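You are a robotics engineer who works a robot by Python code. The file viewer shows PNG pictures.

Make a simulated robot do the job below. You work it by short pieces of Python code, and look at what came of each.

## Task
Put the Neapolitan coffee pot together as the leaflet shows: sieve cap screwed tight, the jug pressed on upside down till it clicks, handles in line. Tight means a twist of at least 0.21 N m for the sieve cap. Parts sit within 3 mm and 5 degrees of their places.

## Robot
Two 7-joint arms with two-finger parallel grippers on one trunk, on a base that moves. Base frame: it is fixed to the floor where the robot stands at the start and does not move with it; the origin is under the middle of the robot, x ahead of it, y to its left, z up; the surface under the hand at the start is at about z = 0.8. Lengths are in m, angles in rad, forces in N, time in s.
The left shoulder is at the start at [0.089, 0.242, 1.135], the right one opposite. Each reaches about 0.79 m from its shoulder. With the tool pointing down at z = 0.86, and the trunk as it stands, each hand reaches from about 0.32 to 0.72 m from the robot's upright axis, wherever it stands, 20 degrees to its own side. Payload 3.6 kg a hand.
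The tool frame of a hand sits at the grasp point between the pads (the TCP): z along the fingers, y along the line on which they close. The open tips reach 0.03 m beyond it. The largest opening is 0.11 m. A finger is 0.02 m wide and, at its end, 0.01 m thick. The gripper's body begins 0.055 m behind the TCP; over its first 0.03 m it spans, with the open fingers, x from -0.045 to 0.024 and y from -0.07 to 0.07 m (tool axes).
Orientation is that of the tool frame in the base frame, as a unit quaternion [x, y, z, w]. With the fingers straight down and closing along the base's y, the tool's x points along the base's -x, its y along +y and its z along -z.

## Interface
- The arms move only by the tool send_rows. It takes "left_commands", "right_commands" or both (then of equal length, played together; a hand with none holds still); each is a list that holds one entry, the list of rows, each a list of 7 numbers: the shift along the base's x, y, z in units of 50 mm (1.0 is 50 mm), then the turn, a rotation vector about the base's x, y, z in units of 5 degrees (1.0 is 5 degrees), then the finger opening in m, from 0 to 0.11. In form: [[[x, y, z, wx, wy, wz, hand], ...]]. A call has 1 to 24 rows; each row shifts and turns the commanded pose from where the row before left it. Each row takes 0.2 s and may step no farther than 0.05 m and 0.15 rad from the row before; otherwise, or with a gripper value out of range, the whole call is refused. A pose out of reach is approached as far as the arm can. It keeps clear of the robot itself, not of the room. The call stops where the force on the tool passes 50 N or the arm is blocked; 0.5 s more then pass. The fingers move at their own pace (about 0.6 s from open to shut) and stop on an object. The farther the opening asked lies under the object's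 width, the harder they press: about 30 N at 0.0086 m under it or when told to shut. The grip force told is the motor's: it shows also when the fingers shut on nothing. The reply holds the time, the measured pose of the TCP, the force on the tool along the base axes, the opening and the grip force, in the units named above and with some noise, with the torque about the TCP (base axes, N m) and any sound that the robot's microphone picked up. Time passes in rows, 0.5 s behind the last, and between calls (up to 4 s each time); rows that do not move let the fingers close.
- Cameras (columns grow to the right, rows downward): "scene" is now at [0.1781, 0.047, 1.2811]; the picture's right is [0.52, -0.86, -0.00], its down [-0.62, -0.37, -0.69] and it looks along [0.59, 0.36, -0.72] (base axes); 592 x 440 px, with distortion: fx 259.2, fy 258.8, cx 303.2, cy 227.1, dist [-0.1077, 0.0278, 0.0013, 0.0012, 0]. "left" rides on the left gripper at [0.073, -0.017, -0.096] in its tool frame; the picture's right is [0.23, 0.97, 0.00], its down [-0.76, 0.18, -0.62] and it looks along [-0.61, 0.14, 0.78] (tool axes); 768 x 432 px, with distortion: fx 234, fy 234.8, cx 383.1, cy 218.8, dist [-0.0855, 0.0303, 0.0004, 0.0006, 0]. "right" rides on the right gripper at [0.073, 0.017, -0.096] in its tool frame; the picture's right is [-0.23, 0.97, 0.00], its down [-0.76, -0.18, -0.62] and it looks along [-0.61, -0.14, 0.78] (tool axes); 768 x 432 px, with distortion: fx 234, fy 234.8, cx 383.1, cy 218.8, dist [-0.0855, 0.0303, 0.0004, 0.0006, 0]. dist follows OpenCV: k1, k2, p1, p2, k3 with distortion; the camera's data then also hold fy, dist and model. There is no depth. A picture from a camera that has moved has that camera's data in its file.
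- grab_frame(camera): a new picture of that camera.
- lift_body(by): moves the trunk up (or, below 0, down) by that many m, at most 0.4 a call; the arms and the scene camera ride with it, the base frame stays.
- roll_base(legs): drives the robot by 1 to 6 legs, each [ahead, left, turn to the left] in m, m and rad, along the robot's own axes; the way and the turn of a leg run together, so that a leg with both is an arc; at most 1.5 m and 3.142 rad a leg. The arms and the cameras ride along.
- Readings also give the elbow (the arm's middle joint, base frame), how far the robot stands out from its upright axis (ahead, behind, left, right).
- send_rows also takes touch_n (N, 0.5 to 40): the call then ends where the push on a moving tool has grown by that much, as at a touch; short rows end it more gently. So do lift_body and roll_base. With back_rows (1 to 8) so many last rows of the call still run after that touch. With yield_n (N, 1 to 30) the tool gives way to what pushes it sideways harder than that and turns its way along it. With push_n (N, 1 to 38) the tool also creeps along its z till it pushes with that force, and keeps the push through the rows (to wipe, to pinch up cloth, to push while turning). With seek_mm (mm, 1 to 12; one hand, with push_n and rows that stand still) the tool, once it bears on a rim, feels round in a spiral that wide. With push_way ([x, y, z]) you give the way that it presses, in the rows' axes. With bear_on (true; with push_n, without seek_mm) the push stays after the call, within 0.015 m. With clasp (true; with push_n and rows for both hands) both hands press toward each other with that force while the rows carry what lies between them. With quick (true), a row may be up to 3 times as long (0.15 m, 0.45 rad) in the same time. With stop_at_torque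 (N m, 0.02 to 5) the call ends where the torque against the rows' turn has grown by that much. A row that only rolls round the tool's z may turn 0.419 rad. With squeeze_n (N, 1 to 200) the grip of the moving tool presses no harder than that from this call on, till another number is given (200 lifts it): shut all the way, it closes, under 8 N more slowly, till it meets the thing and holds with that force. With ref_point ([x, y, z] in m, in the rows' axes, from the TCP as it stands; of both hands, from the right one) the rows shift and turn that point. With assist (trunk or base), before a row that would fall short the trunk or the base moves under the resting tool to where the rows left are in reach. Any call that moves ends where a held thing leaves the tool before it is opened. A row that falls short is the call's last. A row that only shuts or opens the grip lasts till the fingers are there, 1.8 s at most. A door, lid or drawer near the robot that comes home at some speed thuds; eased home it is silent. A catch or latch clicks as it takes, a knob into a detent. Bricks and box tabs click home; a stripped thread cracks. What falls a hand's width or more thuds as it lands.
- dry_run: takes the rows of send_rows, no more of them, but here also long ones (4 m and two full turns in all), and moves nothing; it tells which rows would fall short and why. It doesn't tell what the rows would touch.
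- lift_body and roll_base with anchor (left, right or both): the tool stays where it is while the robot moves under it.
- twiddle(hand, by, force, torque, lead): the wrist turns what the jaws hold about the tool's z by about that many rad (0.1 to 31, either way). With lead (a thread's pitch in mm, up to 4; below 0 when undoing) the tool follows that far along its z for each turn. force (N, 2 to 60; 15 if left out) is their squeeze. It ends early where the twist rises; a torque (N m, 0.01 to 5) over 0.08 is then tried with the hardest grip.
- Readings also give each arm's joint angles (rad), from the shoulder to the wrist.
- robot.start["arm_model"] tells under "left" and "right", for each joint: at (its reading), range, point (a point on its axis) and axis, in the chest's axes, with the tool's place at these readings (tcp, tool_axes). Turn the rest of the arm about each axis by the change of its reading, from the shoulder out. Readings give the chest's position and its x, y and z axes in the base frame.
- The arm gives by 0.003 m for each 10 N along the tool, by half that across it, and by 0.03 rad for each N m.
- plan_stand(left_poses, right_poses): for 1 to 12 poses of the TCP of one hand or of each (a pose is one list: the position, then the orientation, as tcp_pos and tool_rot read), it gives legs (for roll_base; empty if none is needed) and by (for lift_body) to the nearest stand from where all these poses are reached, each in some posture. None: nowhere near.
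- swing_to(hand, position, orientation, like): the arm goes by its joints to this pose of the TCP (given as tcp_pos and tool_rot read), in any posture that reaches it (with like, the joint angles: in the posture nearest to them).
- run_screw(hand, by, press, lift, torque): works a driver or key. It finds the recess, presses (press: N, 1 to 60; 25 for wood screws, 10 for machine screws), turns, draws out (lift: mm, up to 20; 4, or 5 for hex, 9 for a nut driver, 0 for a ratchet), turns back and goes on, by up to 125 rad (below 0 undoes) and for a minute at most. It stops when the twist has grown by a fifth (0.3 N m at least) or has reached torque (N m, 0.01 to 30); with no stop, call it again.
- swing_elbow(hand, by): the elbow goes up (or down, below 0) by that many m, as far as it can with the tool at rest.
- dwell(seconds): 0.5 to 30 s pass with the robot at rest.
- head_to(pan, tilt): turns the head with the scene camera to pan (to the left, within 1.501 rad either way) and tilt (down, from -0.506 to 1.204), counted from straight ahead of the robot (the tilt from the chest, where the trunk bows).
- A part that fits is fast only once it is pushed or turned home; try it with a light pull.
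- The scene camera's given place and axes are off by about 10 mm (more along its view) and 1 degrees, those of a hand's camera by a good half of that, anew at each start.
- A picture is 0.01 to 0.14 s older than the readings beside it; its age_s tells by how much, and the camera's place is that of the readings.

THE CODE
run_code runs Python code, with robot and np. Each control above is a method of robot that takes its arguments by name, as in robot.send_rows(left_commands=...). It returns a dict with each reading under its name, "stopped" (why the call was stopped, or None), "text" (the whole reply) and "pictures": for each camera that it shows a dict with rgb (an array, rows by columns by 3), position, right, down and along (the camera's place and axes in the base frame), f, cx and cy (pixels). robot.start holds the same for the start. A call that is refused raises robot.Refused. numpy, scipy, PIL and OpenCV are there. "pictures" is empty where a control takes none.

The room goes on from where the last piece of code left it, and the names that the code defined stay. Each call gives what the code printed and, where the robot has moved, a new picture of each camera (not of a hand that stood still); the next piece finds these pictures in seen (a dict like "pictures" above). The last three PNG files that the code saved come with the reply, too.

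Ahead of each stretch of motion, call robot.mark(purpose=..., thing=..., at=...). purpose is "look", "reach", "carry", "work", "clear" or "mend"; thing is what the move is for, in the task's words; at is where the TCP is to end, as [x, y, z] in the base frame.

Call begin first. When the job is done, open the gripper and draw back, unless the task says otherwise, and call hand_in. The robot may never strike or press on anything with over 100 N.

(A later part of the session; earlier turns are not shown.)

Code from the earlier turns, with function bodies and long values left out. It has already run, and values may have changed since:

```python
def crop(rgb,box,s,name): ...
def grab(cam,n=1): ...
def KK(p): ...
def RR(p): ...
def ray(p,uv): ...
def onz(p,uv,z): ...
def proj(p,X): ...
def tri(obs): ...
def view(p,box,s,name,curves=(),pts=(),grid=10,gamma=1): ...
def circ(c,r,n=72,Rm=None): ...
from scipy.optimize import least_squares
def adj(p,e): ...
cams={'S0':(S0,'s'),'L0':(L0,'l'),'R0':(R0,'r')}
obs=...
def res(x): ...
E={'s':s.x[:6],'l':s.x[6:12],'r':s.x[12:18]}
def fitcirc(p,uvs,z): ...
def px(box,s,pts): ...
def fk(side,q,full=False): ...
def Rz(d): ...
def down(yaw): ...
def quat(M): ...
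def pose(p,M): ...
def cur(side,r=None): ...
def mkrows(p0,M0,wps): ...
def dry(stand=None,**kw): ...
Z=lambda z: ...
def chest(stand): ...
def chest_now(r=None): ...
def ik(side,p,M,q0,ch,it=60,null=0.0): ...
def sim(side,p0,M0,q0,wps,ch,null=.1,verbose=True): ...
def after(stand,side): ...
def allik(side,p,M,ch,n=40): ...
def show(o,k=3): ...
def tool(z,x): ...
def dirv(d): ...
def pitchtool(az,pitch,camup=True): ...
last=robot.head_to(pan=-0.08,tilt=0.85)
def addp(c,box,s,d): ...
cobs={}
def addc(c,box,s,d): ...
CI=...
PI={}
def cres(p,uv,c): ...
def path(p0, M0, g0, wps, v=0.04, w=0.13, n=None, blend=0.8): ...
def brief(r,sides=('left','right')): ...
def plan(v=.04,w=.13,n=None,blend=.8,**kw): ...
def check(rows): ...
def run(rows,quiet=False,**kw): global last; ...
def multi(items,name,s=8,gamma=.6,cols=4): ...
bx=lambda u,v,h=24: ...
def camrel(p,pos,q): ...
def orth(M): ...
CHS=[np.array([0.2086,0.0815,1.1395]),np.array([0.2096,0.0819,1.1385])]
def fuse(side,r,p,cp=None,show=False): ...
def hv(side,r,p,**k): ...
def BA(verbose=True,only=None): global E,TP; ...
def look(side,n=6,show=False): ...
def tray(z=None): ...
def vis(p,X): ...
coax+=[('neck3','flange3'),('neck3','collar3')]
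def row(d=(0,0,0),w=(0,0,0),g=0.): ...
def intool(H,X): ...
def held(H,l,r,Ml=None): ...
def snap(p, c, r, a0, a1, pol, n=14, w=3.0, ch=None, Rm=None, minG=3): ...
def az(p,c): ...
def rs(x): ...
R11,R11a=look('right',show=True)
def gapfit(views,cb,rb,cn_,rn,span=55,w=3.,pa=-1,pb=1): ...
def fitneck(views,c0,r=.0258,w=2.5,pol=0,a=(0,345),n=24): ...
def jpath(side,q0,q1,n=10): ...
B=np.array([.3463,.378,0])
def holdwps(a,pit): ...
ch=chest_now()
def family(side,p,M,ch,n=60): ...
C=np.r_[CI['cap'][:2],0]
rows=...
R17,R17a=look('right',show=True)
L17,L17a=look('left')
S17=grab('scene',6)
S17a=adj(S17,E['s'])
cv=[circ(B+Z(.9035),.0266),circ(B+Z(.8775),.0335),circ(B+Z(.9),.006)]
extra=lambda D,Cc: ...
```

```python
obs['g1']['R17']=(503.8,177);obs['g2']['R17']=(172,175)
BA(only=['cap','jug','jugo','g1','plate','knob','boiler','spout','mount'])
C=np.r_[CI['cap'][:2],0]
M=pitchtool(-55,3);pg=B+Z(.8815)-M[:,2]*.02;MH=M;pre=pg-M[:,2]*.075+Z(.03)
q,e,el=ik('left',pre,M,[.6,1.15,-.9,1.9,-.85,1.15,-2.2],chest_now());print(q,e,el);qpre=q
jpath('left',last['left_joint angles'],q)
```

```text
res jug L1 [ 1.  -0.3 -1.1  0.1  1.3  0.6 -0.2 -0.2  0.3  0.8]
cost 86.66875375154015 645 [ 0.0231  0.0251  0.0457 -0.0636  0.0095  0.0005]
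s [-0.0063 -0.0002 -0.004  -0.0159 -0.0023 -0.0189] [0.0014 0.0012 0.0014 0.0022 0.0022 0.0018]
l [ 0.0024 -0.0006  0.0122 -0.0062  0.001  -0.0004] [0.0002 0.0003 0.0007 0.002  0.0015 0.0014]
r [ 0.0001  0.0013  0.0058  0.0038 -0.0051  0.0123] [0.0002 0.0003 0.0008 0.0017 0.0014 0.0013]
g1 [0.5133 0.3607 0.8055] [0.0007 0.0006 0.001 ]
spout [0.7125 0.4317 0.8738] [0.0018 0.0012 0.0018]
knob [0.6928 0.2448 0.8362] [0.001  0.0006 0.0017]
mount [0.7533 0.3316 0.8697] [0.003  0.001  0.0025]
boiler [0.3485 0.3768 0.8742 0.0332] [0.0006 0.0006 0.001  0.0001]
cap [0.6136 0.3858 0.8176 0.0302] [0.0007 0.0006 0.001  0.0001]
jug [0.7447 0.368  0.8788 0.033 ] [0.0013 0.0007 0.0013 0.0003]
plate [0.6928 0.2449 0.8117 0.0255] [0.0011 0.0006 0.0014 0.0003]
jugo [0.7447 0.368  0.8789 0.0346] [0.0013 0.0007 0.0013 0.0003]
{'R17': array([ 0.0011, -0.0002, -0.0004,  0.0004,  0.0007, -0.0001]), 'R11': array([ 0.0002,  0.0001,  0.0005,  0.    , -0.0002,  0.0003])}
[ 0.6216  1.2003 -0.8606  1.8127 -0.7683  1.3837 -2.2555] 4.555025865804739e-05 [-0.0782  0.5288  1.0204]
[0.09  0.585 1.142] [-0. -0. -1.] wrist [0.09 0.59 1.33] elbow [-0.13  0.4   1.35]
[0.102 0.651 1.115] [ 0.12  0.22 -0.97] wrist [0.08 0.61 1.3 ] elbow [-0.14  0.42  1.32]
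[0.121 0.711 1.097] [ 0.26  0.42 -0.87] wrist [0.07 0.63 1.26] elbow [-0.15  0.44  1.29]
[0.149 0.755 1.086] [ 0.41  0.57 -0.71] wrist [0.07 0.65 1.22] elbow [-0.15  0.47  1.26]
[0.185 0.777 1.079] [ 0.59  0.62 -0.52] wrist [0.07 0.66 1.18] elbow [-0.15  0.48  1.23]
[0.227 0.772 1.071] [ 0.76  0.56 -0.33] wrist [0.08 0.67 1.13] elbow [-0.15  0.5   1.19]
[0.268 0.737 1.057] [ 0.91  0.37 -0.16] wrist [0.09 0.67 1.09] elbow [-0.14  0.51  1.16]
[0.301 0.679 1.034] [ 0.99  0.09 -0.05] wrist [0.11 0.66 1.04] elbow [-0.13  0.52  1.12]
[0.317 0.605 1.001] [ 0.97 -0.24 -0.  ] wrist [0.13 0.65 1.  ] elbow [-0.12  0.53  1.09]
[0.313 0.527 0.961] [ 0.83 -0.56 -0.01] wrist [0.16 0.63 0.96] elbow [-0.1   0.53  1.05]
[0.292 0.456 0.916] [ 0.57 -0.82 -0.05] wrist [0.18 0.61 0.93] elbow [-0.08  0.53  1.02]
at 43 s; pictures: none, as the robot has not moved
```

```python
def jdev(side,q0,q1,n=30):
    cp,ca=chest_now();P=np.array([cp+ca@fk(side,np.array(q0)+s*(np.array(q1)-q0))[0] for s in np.linspace(0,1,n)])
    d=P[-1]-P[0];t=np.clip((P-P[0])@d/(d@d),0,1);return np.linalg.norm(P-P[0]-t[:,None]*d,axis=1).max(),np.linalg.norm(np.diff(P,axis=0),axis=1).sum()
for a in(-55,-45,-35):
  for back,up,pit in((.075,.04,3),(.09,.07,10)):
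    for q0 in([.3,1.0,-.4,1.9,-1.2,1.4,-2.0],[.6,1.15,-.9,1.9,-.85,1.15,-2.2],[1.3,1.15,-1.8,1.9,-.3,1,-2.5],[1.8,1.1,-2.3,1.9,.1,1,-2.7]):
      M=pitchtool(a,pit);p=B+Z(.882+up)-dirv(a)*(back+.02)
      q,e,el=ik('left',p,M,q0,chest_now());print(a,back,pit,np.round(q,2),np.round(el,2),np.round(jdev('left',last['left_joint angles'],q),3))
```

```text
-55 0.075 3 [ 0.31  1.01 -0.36  1.82 -1.09  1.54 -2.06] [-0.08  0.49  0.96] [0.241 0.668]
-55 0.075 3 [ 0.63  1.21 -0.85  1.82 -0.76  1.38 -2.24] [-0.08  0.53  1.02] [0.233 0.659]
-55 0.075 3 [ 1.4   1.27 -1.8   1.83 -0.42  1.31 -2.51] [-0.06  0.56  1.09] [0.232 0.677]
-55 0.075 3 [ 1.86  1.18 -2.39  1.83 -0.2   1.32 -2.73] [-0.03  0.57  1.13] [0.237 0.694]
-55 0.09 10 [ 0.35  1.11 -0.31  1.9  -1.11  1.52 -1.95] [-0.09  0.51  0.99] [0.235 0.651]
-55 0.09 10 [ 0.7   1.31 -0.83  1.9  -0.81  1.36 -2.11] [-0.09  0.53  1.05] [0.223 0.635]
-55 0.09 10 [ 1.56  1.36 -1.84  1.9  -0.54  1.28 -2.31] [-0.08  0.55  1.11] [0.218 0.653]
-55 0.09 10 [ 2.1   1.27 -2.48  1.9  -0.33  1.26 -2.5 ] [-0.06  0.56  1.15] [0.225 0.678]
-45 0.075 3 [ 0.03  1.06 -0.18  1.98 -0.97  1.27 -2.  ] [-0.12  0.47  0.98] [0.229 0.632]
-45 0.075 3 [ 0.42  1.34 -0.76  1.98 -0.53  1.11 -2.3 ] [-0.11  0.52  1.05] [0.219 0.616]
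-45 0.075 3 [ 1.31  1.4  -1.78  1.98 -0.27  1.08 -2.53] [-0.09  0.54  1.09] [0.218 0.637]
-45 0.075 3 [ 1.86  1.33 -2.41  1.98 -0.09  1.1  -2.71] [-0.07  0.56  1.12] [0.224 0.658]
-45 0.09 10 [-0.02  1.2  -0.06  2.07 -0.95  1.23 -1.89] [-0.13  0.49  1.02] [0.223 0.612]
-45 0.09 10 [ 0.49  1.48 -0.75  2.07 -0.55  1.07 -2.17] [-0.12  0.52  1.09] [0.207 0.587]
-45 0.09 10 [ 1.48  1.5  -1.8   2.07 -0.43  1.05 -2.27] [-0.12  0.53  1.11] [0.202 0.613]
-45 0.09 10 [ 2.16  1.46 -2.53  2.07 -0.33  1.04 -2.37] [-0.11  0.54  1.13] [0.21  0.648]
-35 0.075 3 [-0.26  1.06  0.02  2.14 -0.88  1.02 -1.96] [-0.15  0.44  0.99] [0.218 0.6  ]
-35 0.075 3 [ 0.17  1.46 -0.67  2.14 -0.21  0.86 -2.51] [-0.13  0.51  1.08] [0.203 0.571]
-35 0.075 3 [ 1.2   1.5  -1.75  2.14 -0.06  0.87 -2.66] [-0.12  0.53  1.1 ] [0.206 0.599]
-35 0.075 3 [ 1.81  1.47 -2.4   2.14  0.03  0.89 -2.75] [-0.11  0.53  1.12] [0.212 0.625]
-35 0.09 10 [-0.44  1.19  0.27  2.23 -0.88  0.97 -1.82] [-0.17  0.46  1.03] [0.212 0.583]
-35 0.09 10 [ 0.29  1.66 -0.73  2.23 -0.13  0.81 -2.45] [-0.14  0.52  1.14] [0.188 0.533]
-35 0.09 10 [ 1.38  1.63 -1.78  2.23 -0.27  0.81 -2.31] [-0.15  0.51  1.13] [0.189 0.576]
-35 0.09 10 [ 2.13  1.67 -2.49  2.23 -0.39  0.82 -2.2 ] [-0.15  0.5   1.11] [0.197 0.623]
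at 43 s; pictures: none, as the robot has not moved
```

```python
a=-38;M=pitchtool(a,10);p=B+Z(.952)-dirv(a)*.11
q,e,el=ik('left',p,M,[.5,1.5,-.8,2.15,-.35,.9,-2.3],chest_now());print(q,e,el,jdev('left',last['left_joint angles'],q))
robot.mark(purpose='reach',thing="insert's flange and boiler rim, to hold them",at=[float(x) for x in B+Z(.883)-dirv(-48)*.02])
last=robot.swing_to(hand='left',position=[float(x) for x in p],orientation=[float(x) for x in quat(M)],like=[float(x) for x in q]);brief(last)
L18,L18a=look('left',show=True)
cv=[circ(B+Z(.9035),.0266),circ(B+Z(.8775),.034),circ(B+Z(.802),.034)]
view(L18a,(280,80,480,260),6,'a.png',curves=cv,gamma=.8)
```

```text
[ 0.4452  1.6036 -0.8305  2.1818 -0.2833  0.8783 -2.3325] 7.388399636965888e-06 [-0.1356  0.5163  1.1282] (np.float64(0.19351722791952403), np.float64(0.5518346744255177))
t 47.5 stopped: None
left [0.2605 0.446  0.9511] z [ 0.774 -0.609 -0.172] yaw -218.2 F [-0.1, -0.5, -0.2] T [0.02, -0.02, -0.03] open 0.1101 0.1 q [0.333, 1.6, -0.719, 2.178, -0.284, 0.881, -2.332]
right [0.612  0.3847 0.8822] z [-0.003 -0.001 -1.   ] yaw -230.3 F [0.1, 0.9, 0.8] T [0.0, -0.01, 0.02] open 0.0727 0.0 q [1.658, 0.213, -1.602, 1.229, -2.208, 1.791, 2.084]
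tcp [0.2605 0.446  0.9511] [0.2598 0.4454 0.952 ] [0.2595 0.4461 0.9528] z [ 0.7742 -0.609  -0.1723] [ 0.7746 -0.6087 -0.1718] [ 0.7746 -0.6088 -0.1717]
at 48 s; pictures: scene, left, a.png
```

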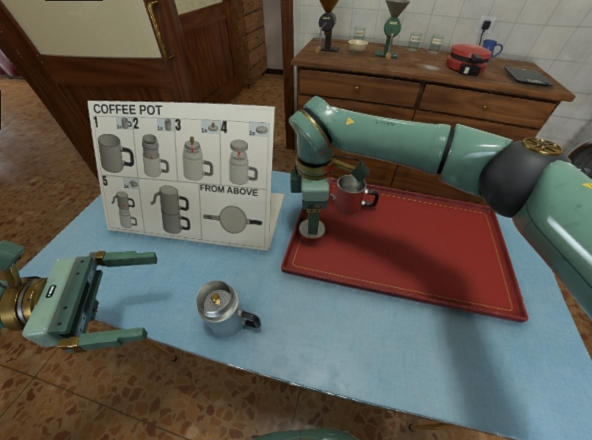

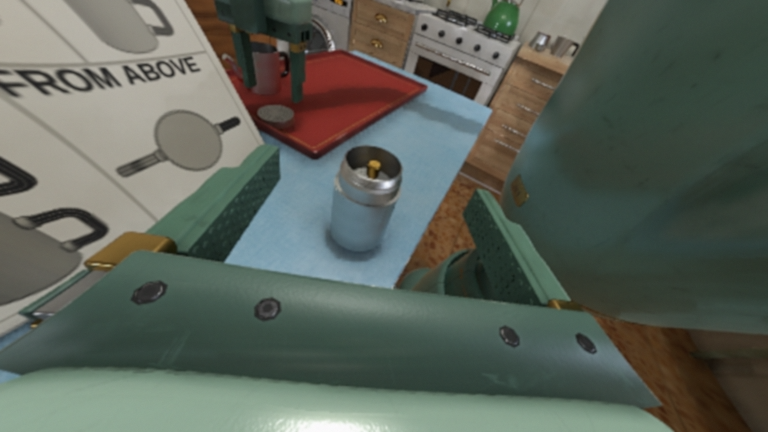

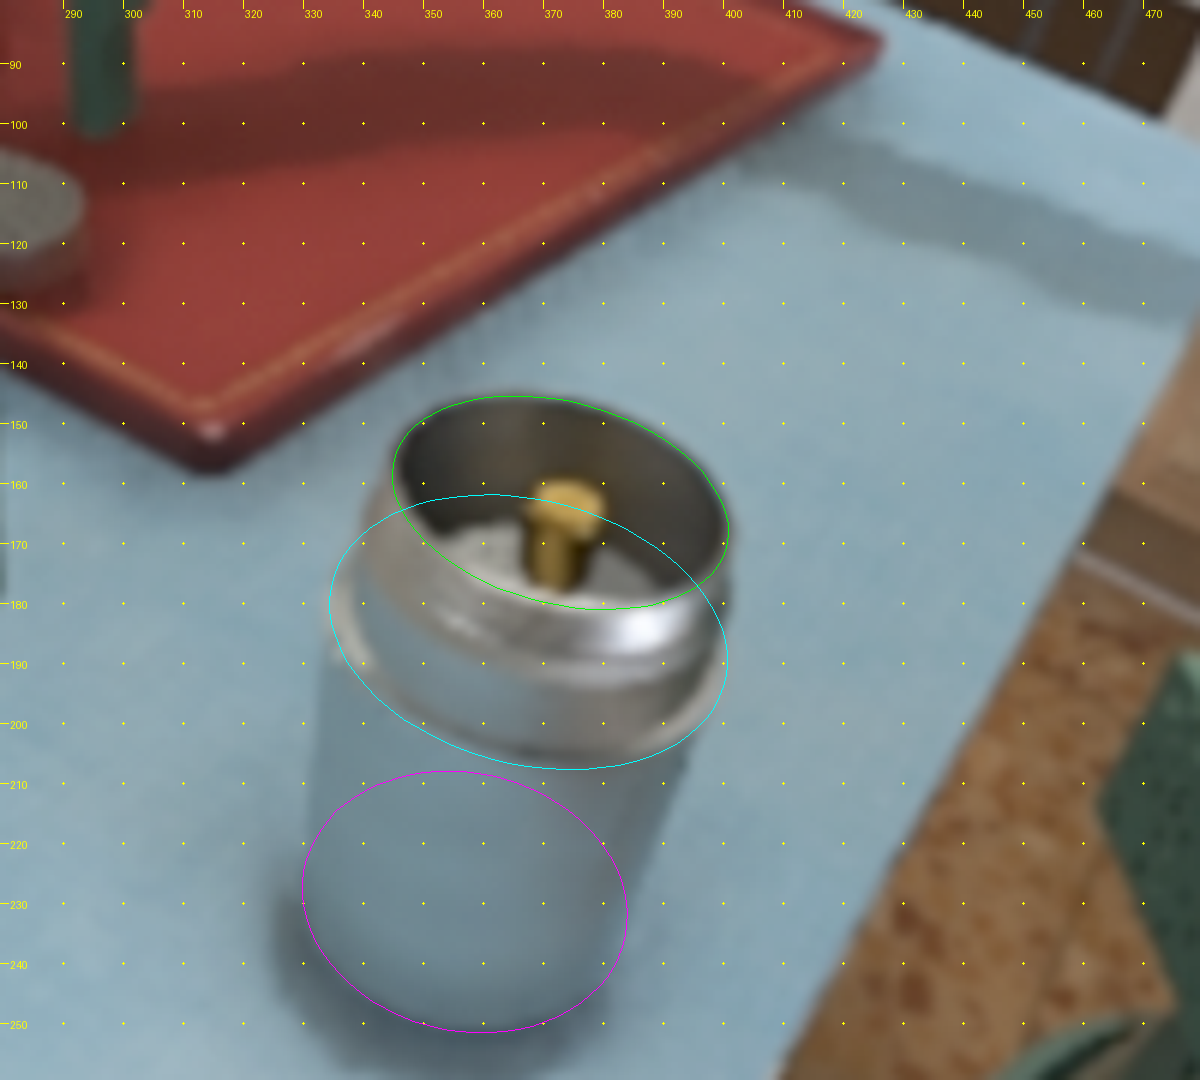

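```python
print(last['chest position']);CHS.append(np.array(last['chest position']))
def fitc(p,c0,r,pol,a=(0,345),n=24,w=3,ch=None,freez=False,it=2):
    c=np.array(c0,float)
    for k in range(it):
        u=np.concatenate([snap(p,c,r,a[i],a[i+1],pol,n=n,w=w,ch=ch) for i in range(0,len(a),2)])
        s=least_squares(lambda x:np.r_[cres(p,u,np.r_[x,r])/.3,(x[2]-c0[2])/(.01 if freez else .00001)],c,loss='cauchy',x_scale=.001);c=s.x
    return c,u
R18,R18a=look('right',show=True)
c,u=fitc(R18a,CI['cap'][:3],.0302,-1,ch=[0,.5,.5],w=4);print(c)
dR=np.r_[c[:2],.8392]-R18['tcp'];pR,MR=cur('right')
MH=pitchtool(-48,3);pg=B+Z(.8815)-MH[:,2]*.02
rows=plan(left=[(pg-MH[:,2]*.045+Z(.012),MH,.095),(pg,MH,.088)],right=[(pR+dR*[1,1,.4],down(-231),.073),(pR+dR,down(-231),.073)],v=.02,blend=.8)
if check(rows):
    robot.mark(purpose='reach',thing="sieve cap (right hand) and insert's flange (left hand)",at=[float(c[0]),float(c[1]),.839])
    run(rows);print(last['left_elbow'])
L19,L19a=look('left',show=True);R19,R19a=look('right',show=True)
c,u=fitc(R19a,CI['cap'][:3],.0302,-1,a=(70,190,250,370),n=12,ch=[0,.5,.5],w=4);print('cap in tool',c,intool(R19,c))
c2,u2=fitc(L19a,B+Z(.9035),.0262,1,a=(-150,50),n=20,w=4);print('neck in left tool',c2,intool(L19,c2))
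view(L19a,(280,80,480,260),6,'a.png',curves=cv,pts=u2,gamma=.8)
view(R19a,(300,100,470,240),7,'b.png',pts=u,gamma=.8)
```

```text
[0.2096, 0.0811, 1.1391]
tcp [0.612  0.3847 0.8822] [0.615  0.3871 0.8831] [0.6123 0.3856 0.8836] z [-0.0027 -0.001  -1.    ] [-0.0031 -0.0015 -1.    ] [-0.003  -0.0003 -1.    ]
[0.6141 0.3858 0.8176]
7 rows: every row is in reach
t 49.4 stopped: None
left [0.3322 0.3921 0.8827] z [ 0.671 -0.74  -0.054] yaw -227.8 F [-0.8, -1.1, 0.7] T [0.0, -0.01, 0.0] open 0.0897 0.0 q [0.536, 1.096, -0.918, 1.957, -0.712, 0.962, -2.145]
right [0.6129 0.3853 0.8382] z [ 0.001  0.006 -1.   ] yaw -231.3 F [-1.0, -0.3, -0.1] T [-0.02, -0.03, -0.02] open 0.0727 0.0 q [1.573, 0.195, -1.613, 1.18, -2.241, 1.709, 2.117]
   left joints allow a turn about the tool's z of : [1.047, -6.109]
   right joints allow a turn about the tool's z of : [1.047, -5.236]
[-0.0678, 0.5149, 0.9871]
tcp [0.3322 0.3921 0.8827] [0.3312 0.3914 0.8844] [0.3321 0.3924 0.884 ] z [ 0.6707 -0.7398 -0.0538] [ 0.6714 -0.7393 -0.0527] [ 0.6709 -0.7396 -0.0538]
tcp [0.6129 0.3853 0.8382] [0.6155 0.3875 0.8381] [0.6134 0.3862 0.8389] z [ 0.0008  0.0063 -1.    ] [ 0.0028  0.0052 -1.    ] [ 0.0024  0.0033 -1.    ]
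cap in tool [0.6132 0.3857 0.8176] [0.     0.0011 0.0207]
neck in left tool [0.3467 0.3761 0.9035] [ 0.0209 -0.0003  0.0206]
at 49 s; pictures: scene, right, left, a.png, b.png
```

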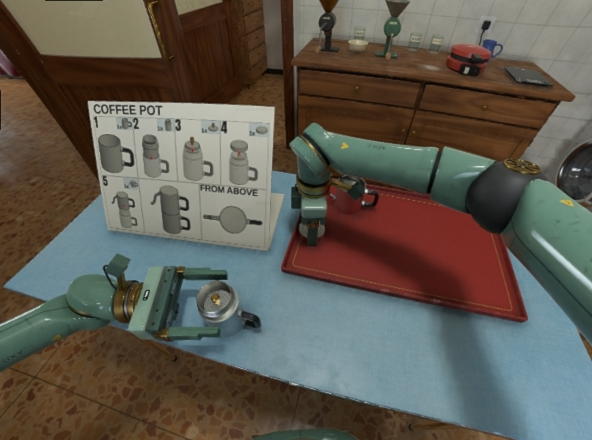

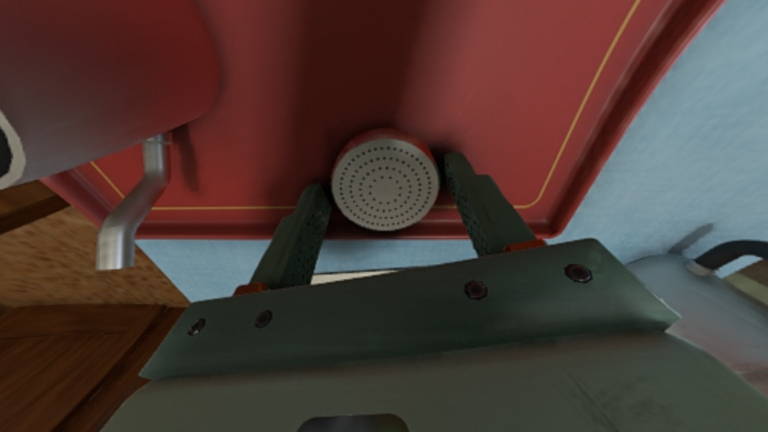

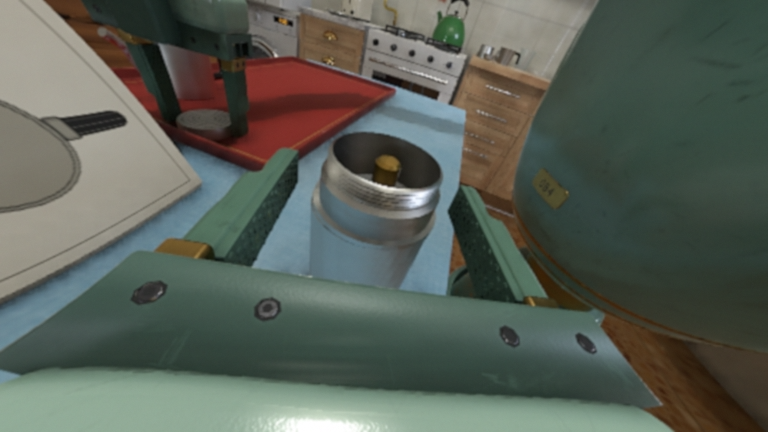

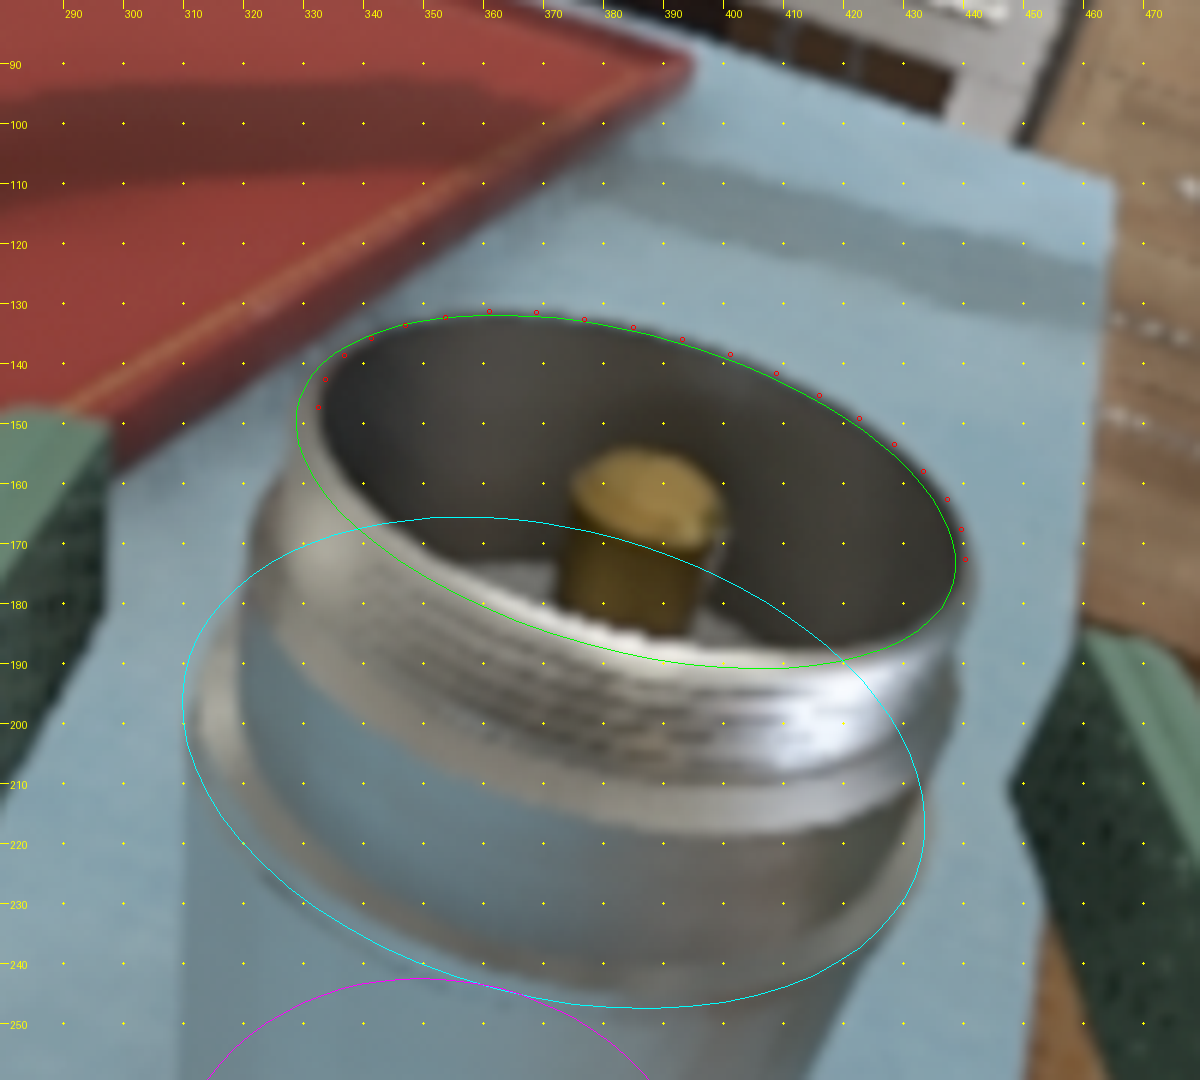

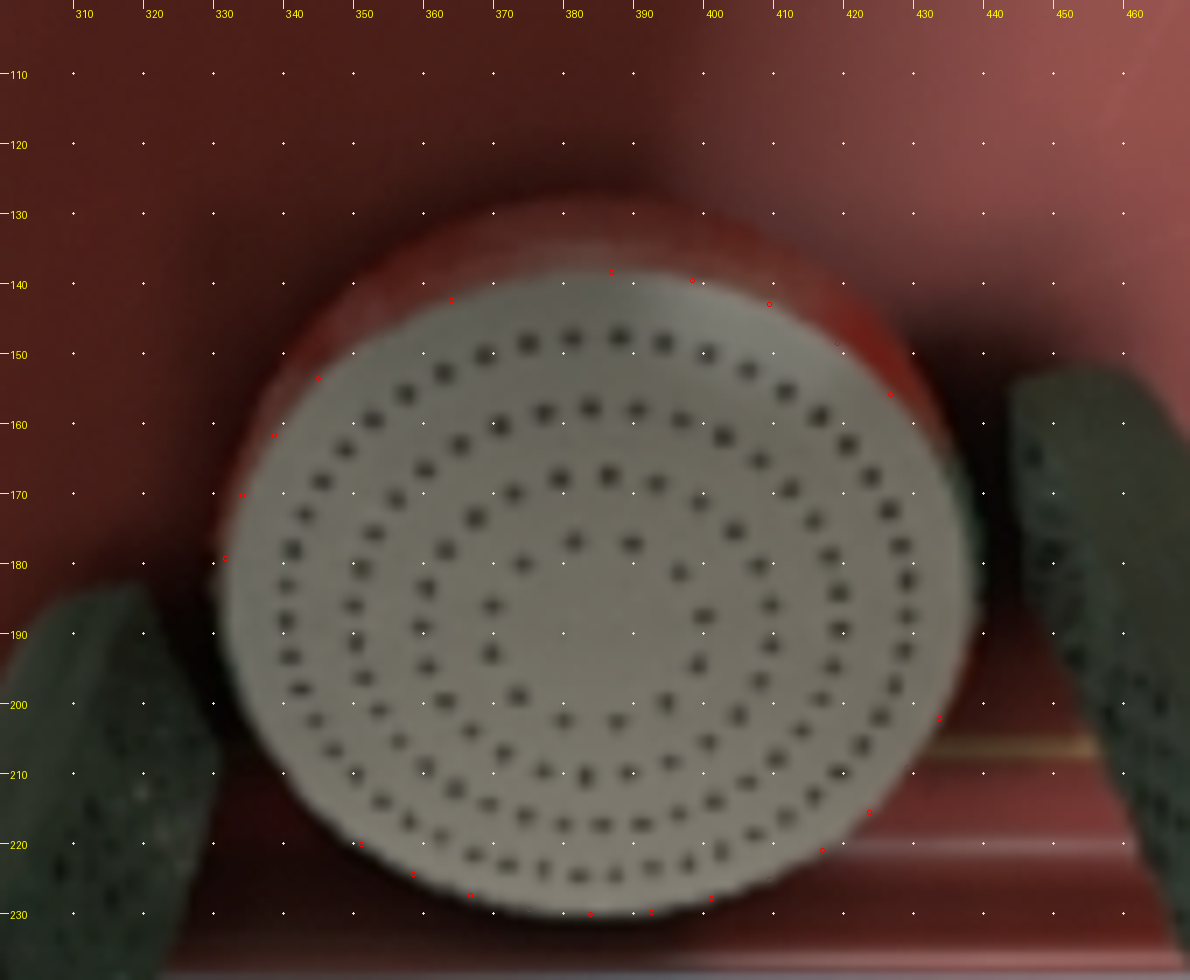

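```python
run({'left':[row((0,0,-.0015),g=.078),row(g=.05),row(g=.05)],'right':[row(g=.066),row(g=.045),row(g=.045)]})
R20,R20a=look('right',show=True);L20,L20a=look('left',show=True)
c,u=fitc(R20a,CI['cap'][:3],.0302,-1,a=(80,180,260,360),n=12,ch=[0,.5,.5],w=4);lc=intool(R20,c);print('cap in tool',lc)
c2,u2=fitc(L20a,B+Z(.9035),.0262,1,a=(-150,50),n=20,w=4);print('neck',c2,intool(L20,c2))
if .055<last['right_opening']<.066 and .064<last['left_opening']<.073:
    B=np.array([.3466,.3772,0])
    rows=plan(right=[(C+Z(.875),down(-231),.045),(np.array([.56,.36,.94]),down(-150),.045),(np.array([.46,.35,.98]),down(-50),.045),(B+np.array([.012,-.003,.972]),down(70),.045),(B+Z(.943),down(82),.045)],w=.27,v=.025,blend=.7)
    if check(rows):
        robot.mark(purpose='carry',thing='sieve cap onto the insert',at=[.3466,.3772,.929])
        run(rows,quick=True);brief(last,['left'])
R21,R21a=look('right',show=True);L21,L21a=look('left',show=True);S21a=adj(grab('scene',6),E['s'])
cv=[circ(B+Z(.9035),.0266),circ(B+Z(.8775),.034),held(R21,lc,.0302),held(R21,lc+Z(.012),.0305)]
view(R21a,(300,90,470,240),7,'a.png',curves=cv,gamma=.8)
view(L21a,(280,70,480,260),6,'b.png',curves=cv,gamma=.8)
view(S21a,(170,255,275,345),10,'c.png',curves=cv,gamma=.8)
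```

```text
t 50.3 stopped: None
left [0.3325 0.3923 0.8827] z [ 0.671 -0.739 -0.052] yaw -227.8 F [0.0, -1.2, 3.3] T [-0.01, -0.04, -0.04] open 0.0673 29.9 q [0.538, 1.091, -0.92, 1.948, -0.714, 0.97, -2.147]
right [0.6129 0.3867 0.8376] z [ 0.001  0.006 -1.   ] yaw -231.2 F [0.0, 0.2, -0.4] T [0.01, 0.02, 0.02] open 0.0608 30.4 q [1.571, 0.194, -1.613, 1.178, -2.241, 1.707, 2.117]
   left_mean force : [-1.1, -1.59, 2.19]
   right_mean force : [-0.15, -0.37, 0.08]
   left joints allow a turn about the tool's z of : [1.047, -6.109]
   right joints allow a turn about the tool's z of : [1.047, -5.236]
tcp [0.6129 0.3867 0.8376] [0.6149 0.3864 0.8371] [0.6132 0.3865 0.838 ] z [ 0.0008  0.0063 -1.    ] [ 0.0028  0.0037 -1.    ] [ 0.0018  0.0039 -1.    ]
tcp [0.3325 0.3923 0.8827] [0.3324 0.392  0.884 ] [0.3326 0.3933 0.8827] z [ 0.6713 -0.7394 -0.052 ] [ 0.6705 -0.7401 -0.0521] [ 0.6695 -0.741  -0.0524]
cap in tool [0.0003 0.     0.0199]
neck [0.3476 0.376  0.9035] [ 0.0215 -0.      0.0213]
24 rows: every row is in reach
t 55.6 stopped: None
right [0.3492 0.3792 0.9455] z [-0.003 -0.003 -1.   ] yaw 82.0 F [0.2, -0.6, 0.0] T [-0.04, 0.01, -0.01] open 0.0608 29.4 q [2.042, -0.192, -1.819, 1.576, -1.73, 1.518, -2.581]
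   right joints allow a turn about the tool's z of : [6.109, -0.349]
t 55.6 stopped: None
left [0.3326 0.3925 0.8827] z [ 0.672 -0.739 -0.051] yaw -227.7 F [0.1, -0.2, 2.9] T [-0.04, -0.04, -0.04] open 0.0673 30.2 q [0.538, 1.091, -0.918, 1.948, -0.712, 0.969, -2.147]
   right joints allow a turn about the tool's z of : [6.109, -0.349]
tcp [0.3492 0.3792 0.9455] [0.3502 0.3792 0.9451] [0.3481 0.3797 0.9454] z [-0.003  -0.0026 -1.    ] [-0.0018 -0.0015 -1.    ] [-0.0023 -0.0003 -1.    ]
tcp [0.3326 0.3925 0.8827] [0.3325 0.3924 0.884 ] [0.333  0.3938 0.8833] z [ 0.6718 -0.739  -0.0507] [ 0.6712 -0.7395 -0.0513] [ 0.6711 -0.7396 -0.051 ]
at 56 s; pictures: scene, right, left, a.png, b.png, c.png
```

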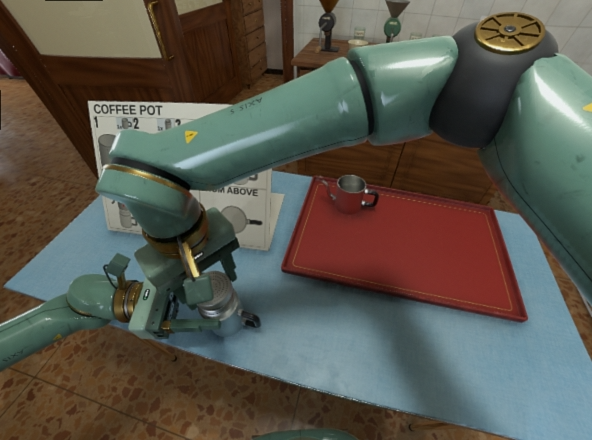

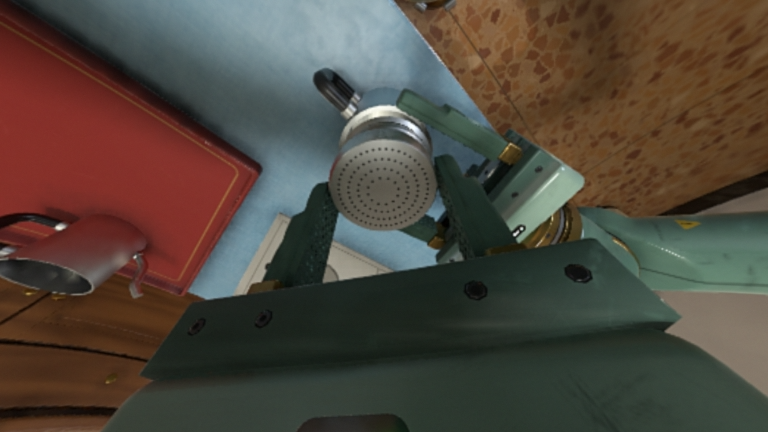

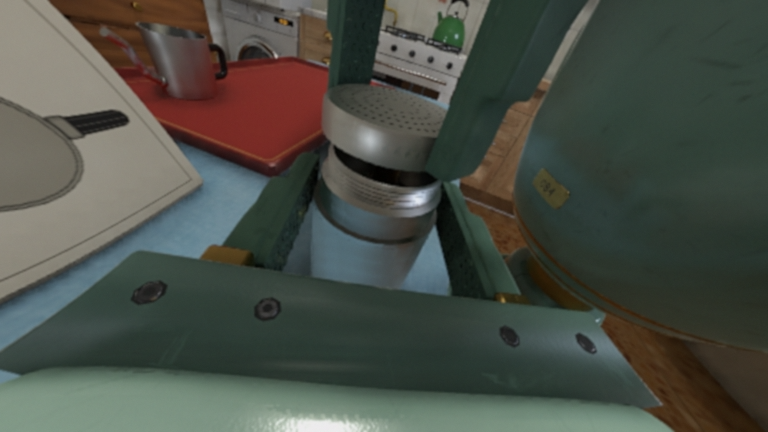

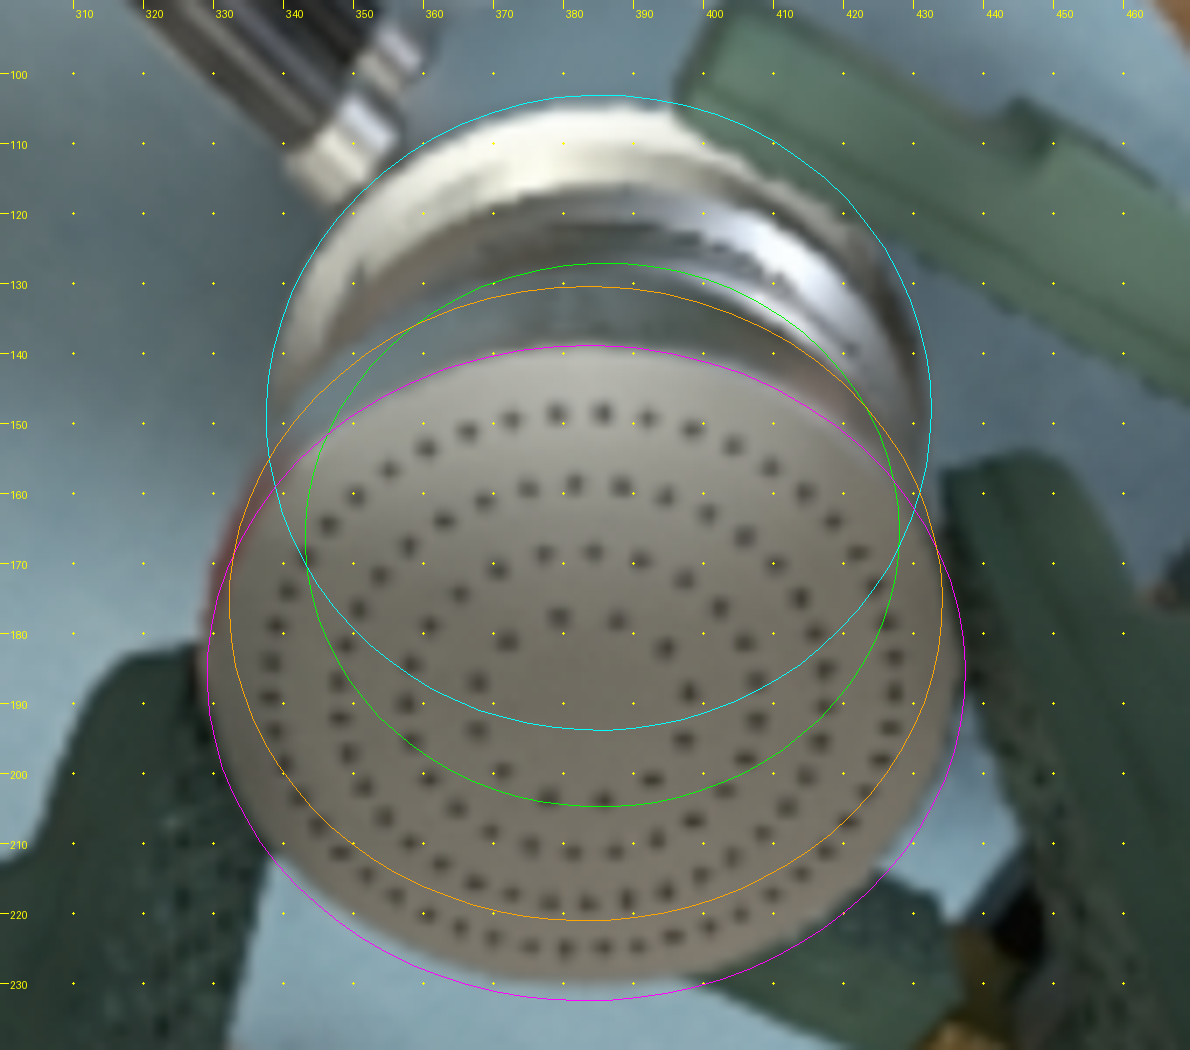

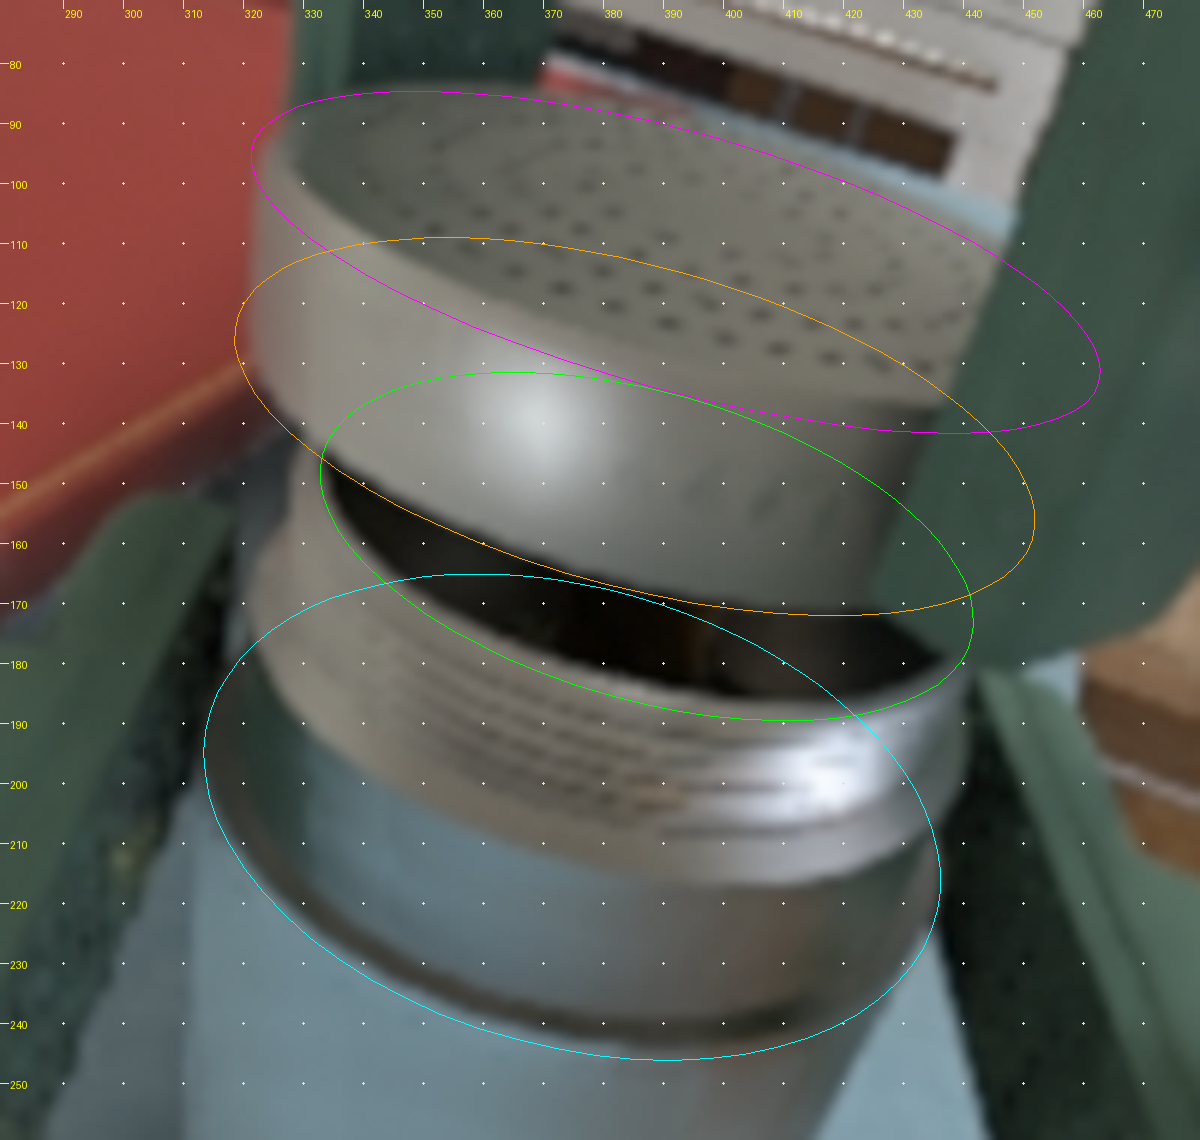

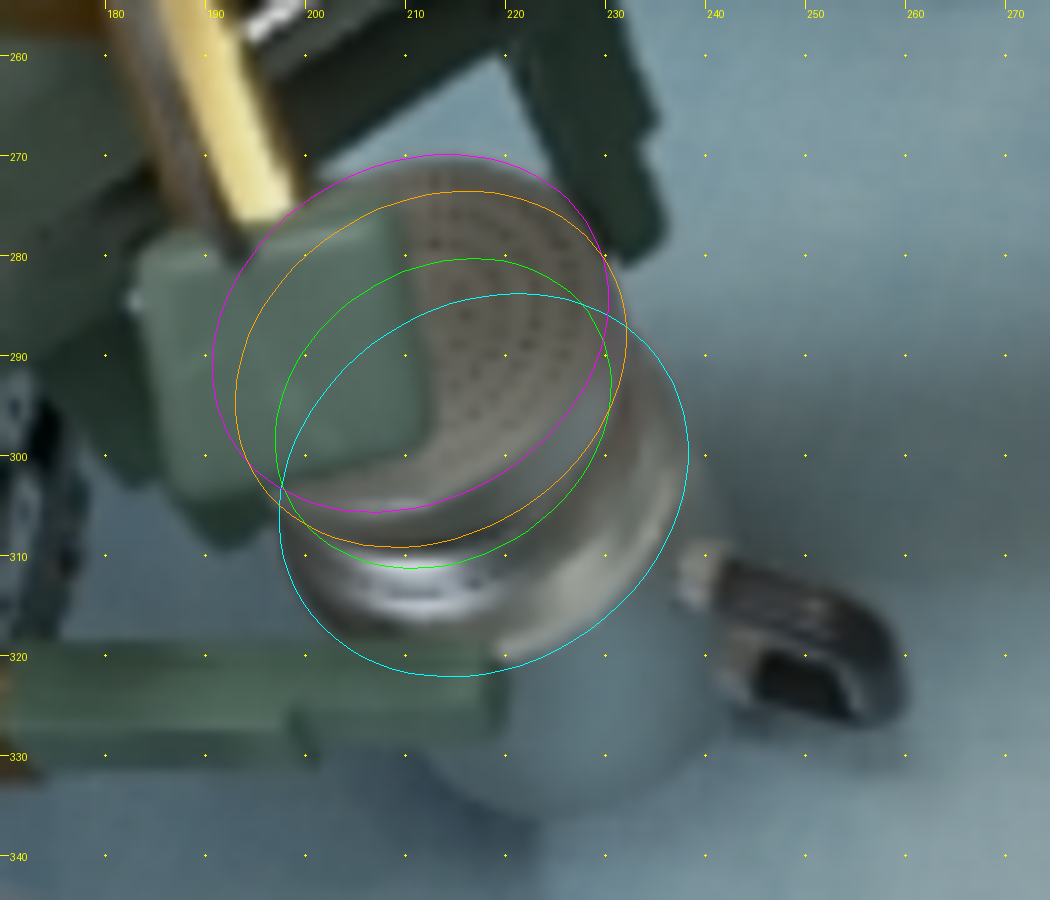

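```python
def lat(p,uv,c):
    d=ray(p,uv)[:,:2];d/=np.linalg.norm(d,axis=1)[:,None];v=np.array(c)[:2]-p['position'][:2]
    return d[:,0]*v[1]-d[:,1]*v[0]   # signed distance of axis c to the left of each ray
cc=R21['tcp']+R21['M']@lc;print('cap by arm',cc)
print('cap left sil',lat(L21a,px((280,70),6,[(253,210),(250,270),(248,330)]),B))
print('collar L,R',lat(L21a,px((280,70),6,[(246,610),(970,745)]),B),'neck L',lat(L21a,px((280,70),6,[(290,490)]),B))
print('cap by arm lat',np.cross(np.r_[(B-L21a['position'])[:2],0]/np.linalg.norm((B-L21a['position'])[:2]),np.r_[(cc-B)[:2],0])[2])
print('flange from right',fitc(R21a,B+Z(.8775),.0337,-1,a=(250,350),n=14)[0])
uu=px((300,90),7,[(325,335),(370,270),(440,218),(520,190),(590,183),(680,195),(760,230),(830,290),(875,365)])
print('collar from right',fitcirc(R21a,uu,.8905))
for p in(L21a,):
    print('neck L',fitc(p,B+Z(.9035),.0261,1,a=(60,190),n=14,freez=False)[0],'cap bottom L',fitc(p,cc-Z(.012),.0304,-1,a=(70,160),n=14,freez=True)[0])
view(R21a,(325,95,445,160),10,'a.png',pts=uu,gamma=1.2)
```

```text
cap by arm [0.3491 0.3791 0.9254]
cap left sil [-0.0328 -0.0327 -0.0326]
collar L,R [-0.0313  0.0299] neck L [-0.0287]
cap by arm lat 0.0030979492483314114
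flange from right [0.3469 0.3779 0.8775]
collar from right (array([0.3472, 0.3763, 0.8905]), np.float64(0.02901576313642642), np.float64(0.00010684278751919243))
neck L [0.3478 0.3764 0.9035] cap bottom L [0.3493 0.378  0.9133]
at 56 s; pictures: a.png
```

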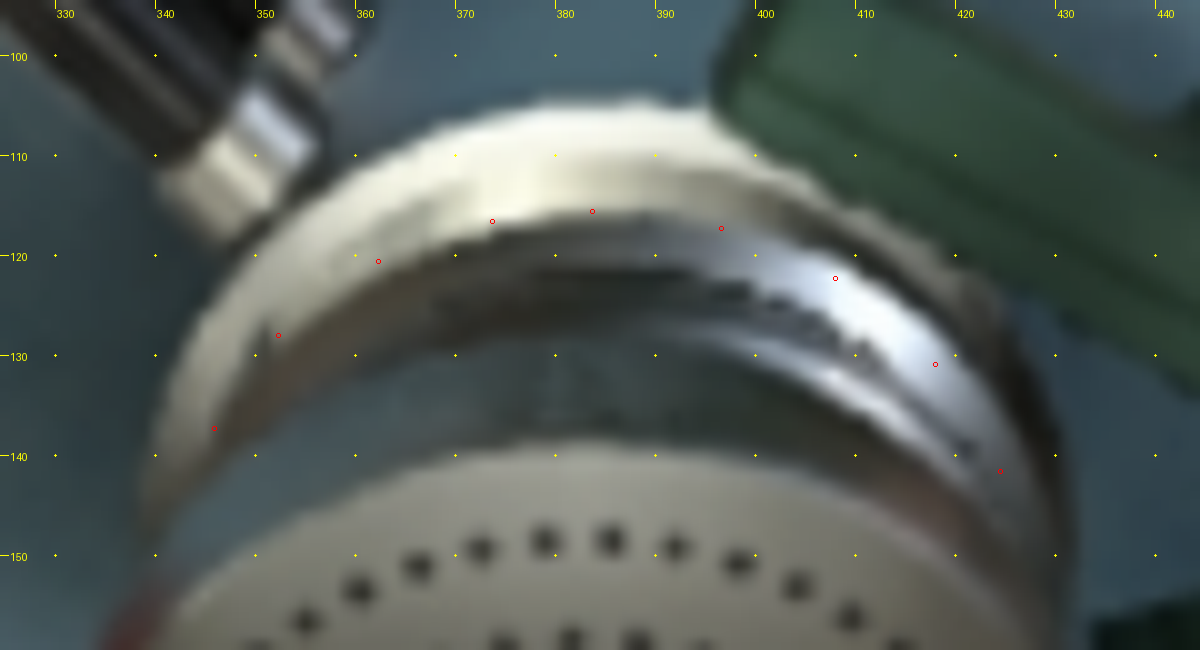

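```python
run({'right':[row((-.0016,-.0006,-.004),g=.045),row((0,0,-.0035),g=.045)]})
R22,R22a=look('right',show=True);L22,L22a=look('left',show=True)
cv=[held(R22,lc,.0302),held(R22,lc+Z(.012),.0305)]
view(R22a,(320,95,450,240),8,'a.png',gamma=1)
view(L22a,(300,85,470,255),7,'b.png',gamma=.8)
cc=R22['tcp']+R22['M']@lc;print('cap by arm',cc)
print('flange from right',fitc(R22a,B+Z(.8775),.0337,-1,a=(250,350),n=14)[0])
print('neck L',fitc(L22a,B+Z(.9035),.0261,1,a=(60,190),n=14,freez=False,w=2)[0],'cap bottom L',fitc(L22a,cc-Z(.012),.0304,-1,a=(70,160),n=14,freez=True,w=2)[0])
```

```text
t 56.3 stopped: None
right [0.3465 0.3772 0.9369] z [-0.002 -0.001 -1.   ] yaw 81.9 F [0.5, -0.2, 0.6] T [-0.03, -0.01, -0.01] open 0.0608 30.0 q [2.03, -0.195, -1.827, 1.585, -1.74, 1.503, -2.559]
   right joints allow a turn about the tool's z of : [6.109, -0.349]
tcp [0.3465 0.3772 0.9369] [0.347  0.3762 0.937 ] [0.3459 0.3782 0.9386] z [-0.0015 -0.0013 -1.    ] [-0.0061  0.     -1.    ] [-0.0035  0.0021 -1.    ]
tcp [0.3326 0.3925 0.8827] [0.3325 0.3924 0.884 ] [0.3326 0.3944 0.8831] z [ 0.6718 -0.739  -0.0507] [ 0.6713 -0.7394 -0.0514] [ 0.6716 -0.739  -0.053 ]
cap by arm [0.3463 0.377  0.9176]
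flange from right [0.3468 0.3777 0.8775]
neck L [0.3487 0.3779 0.9035] cap bottom L [0.352  0.3726 0.9014]
at 56 s; pictures: scene, right, a.png, b.png
```

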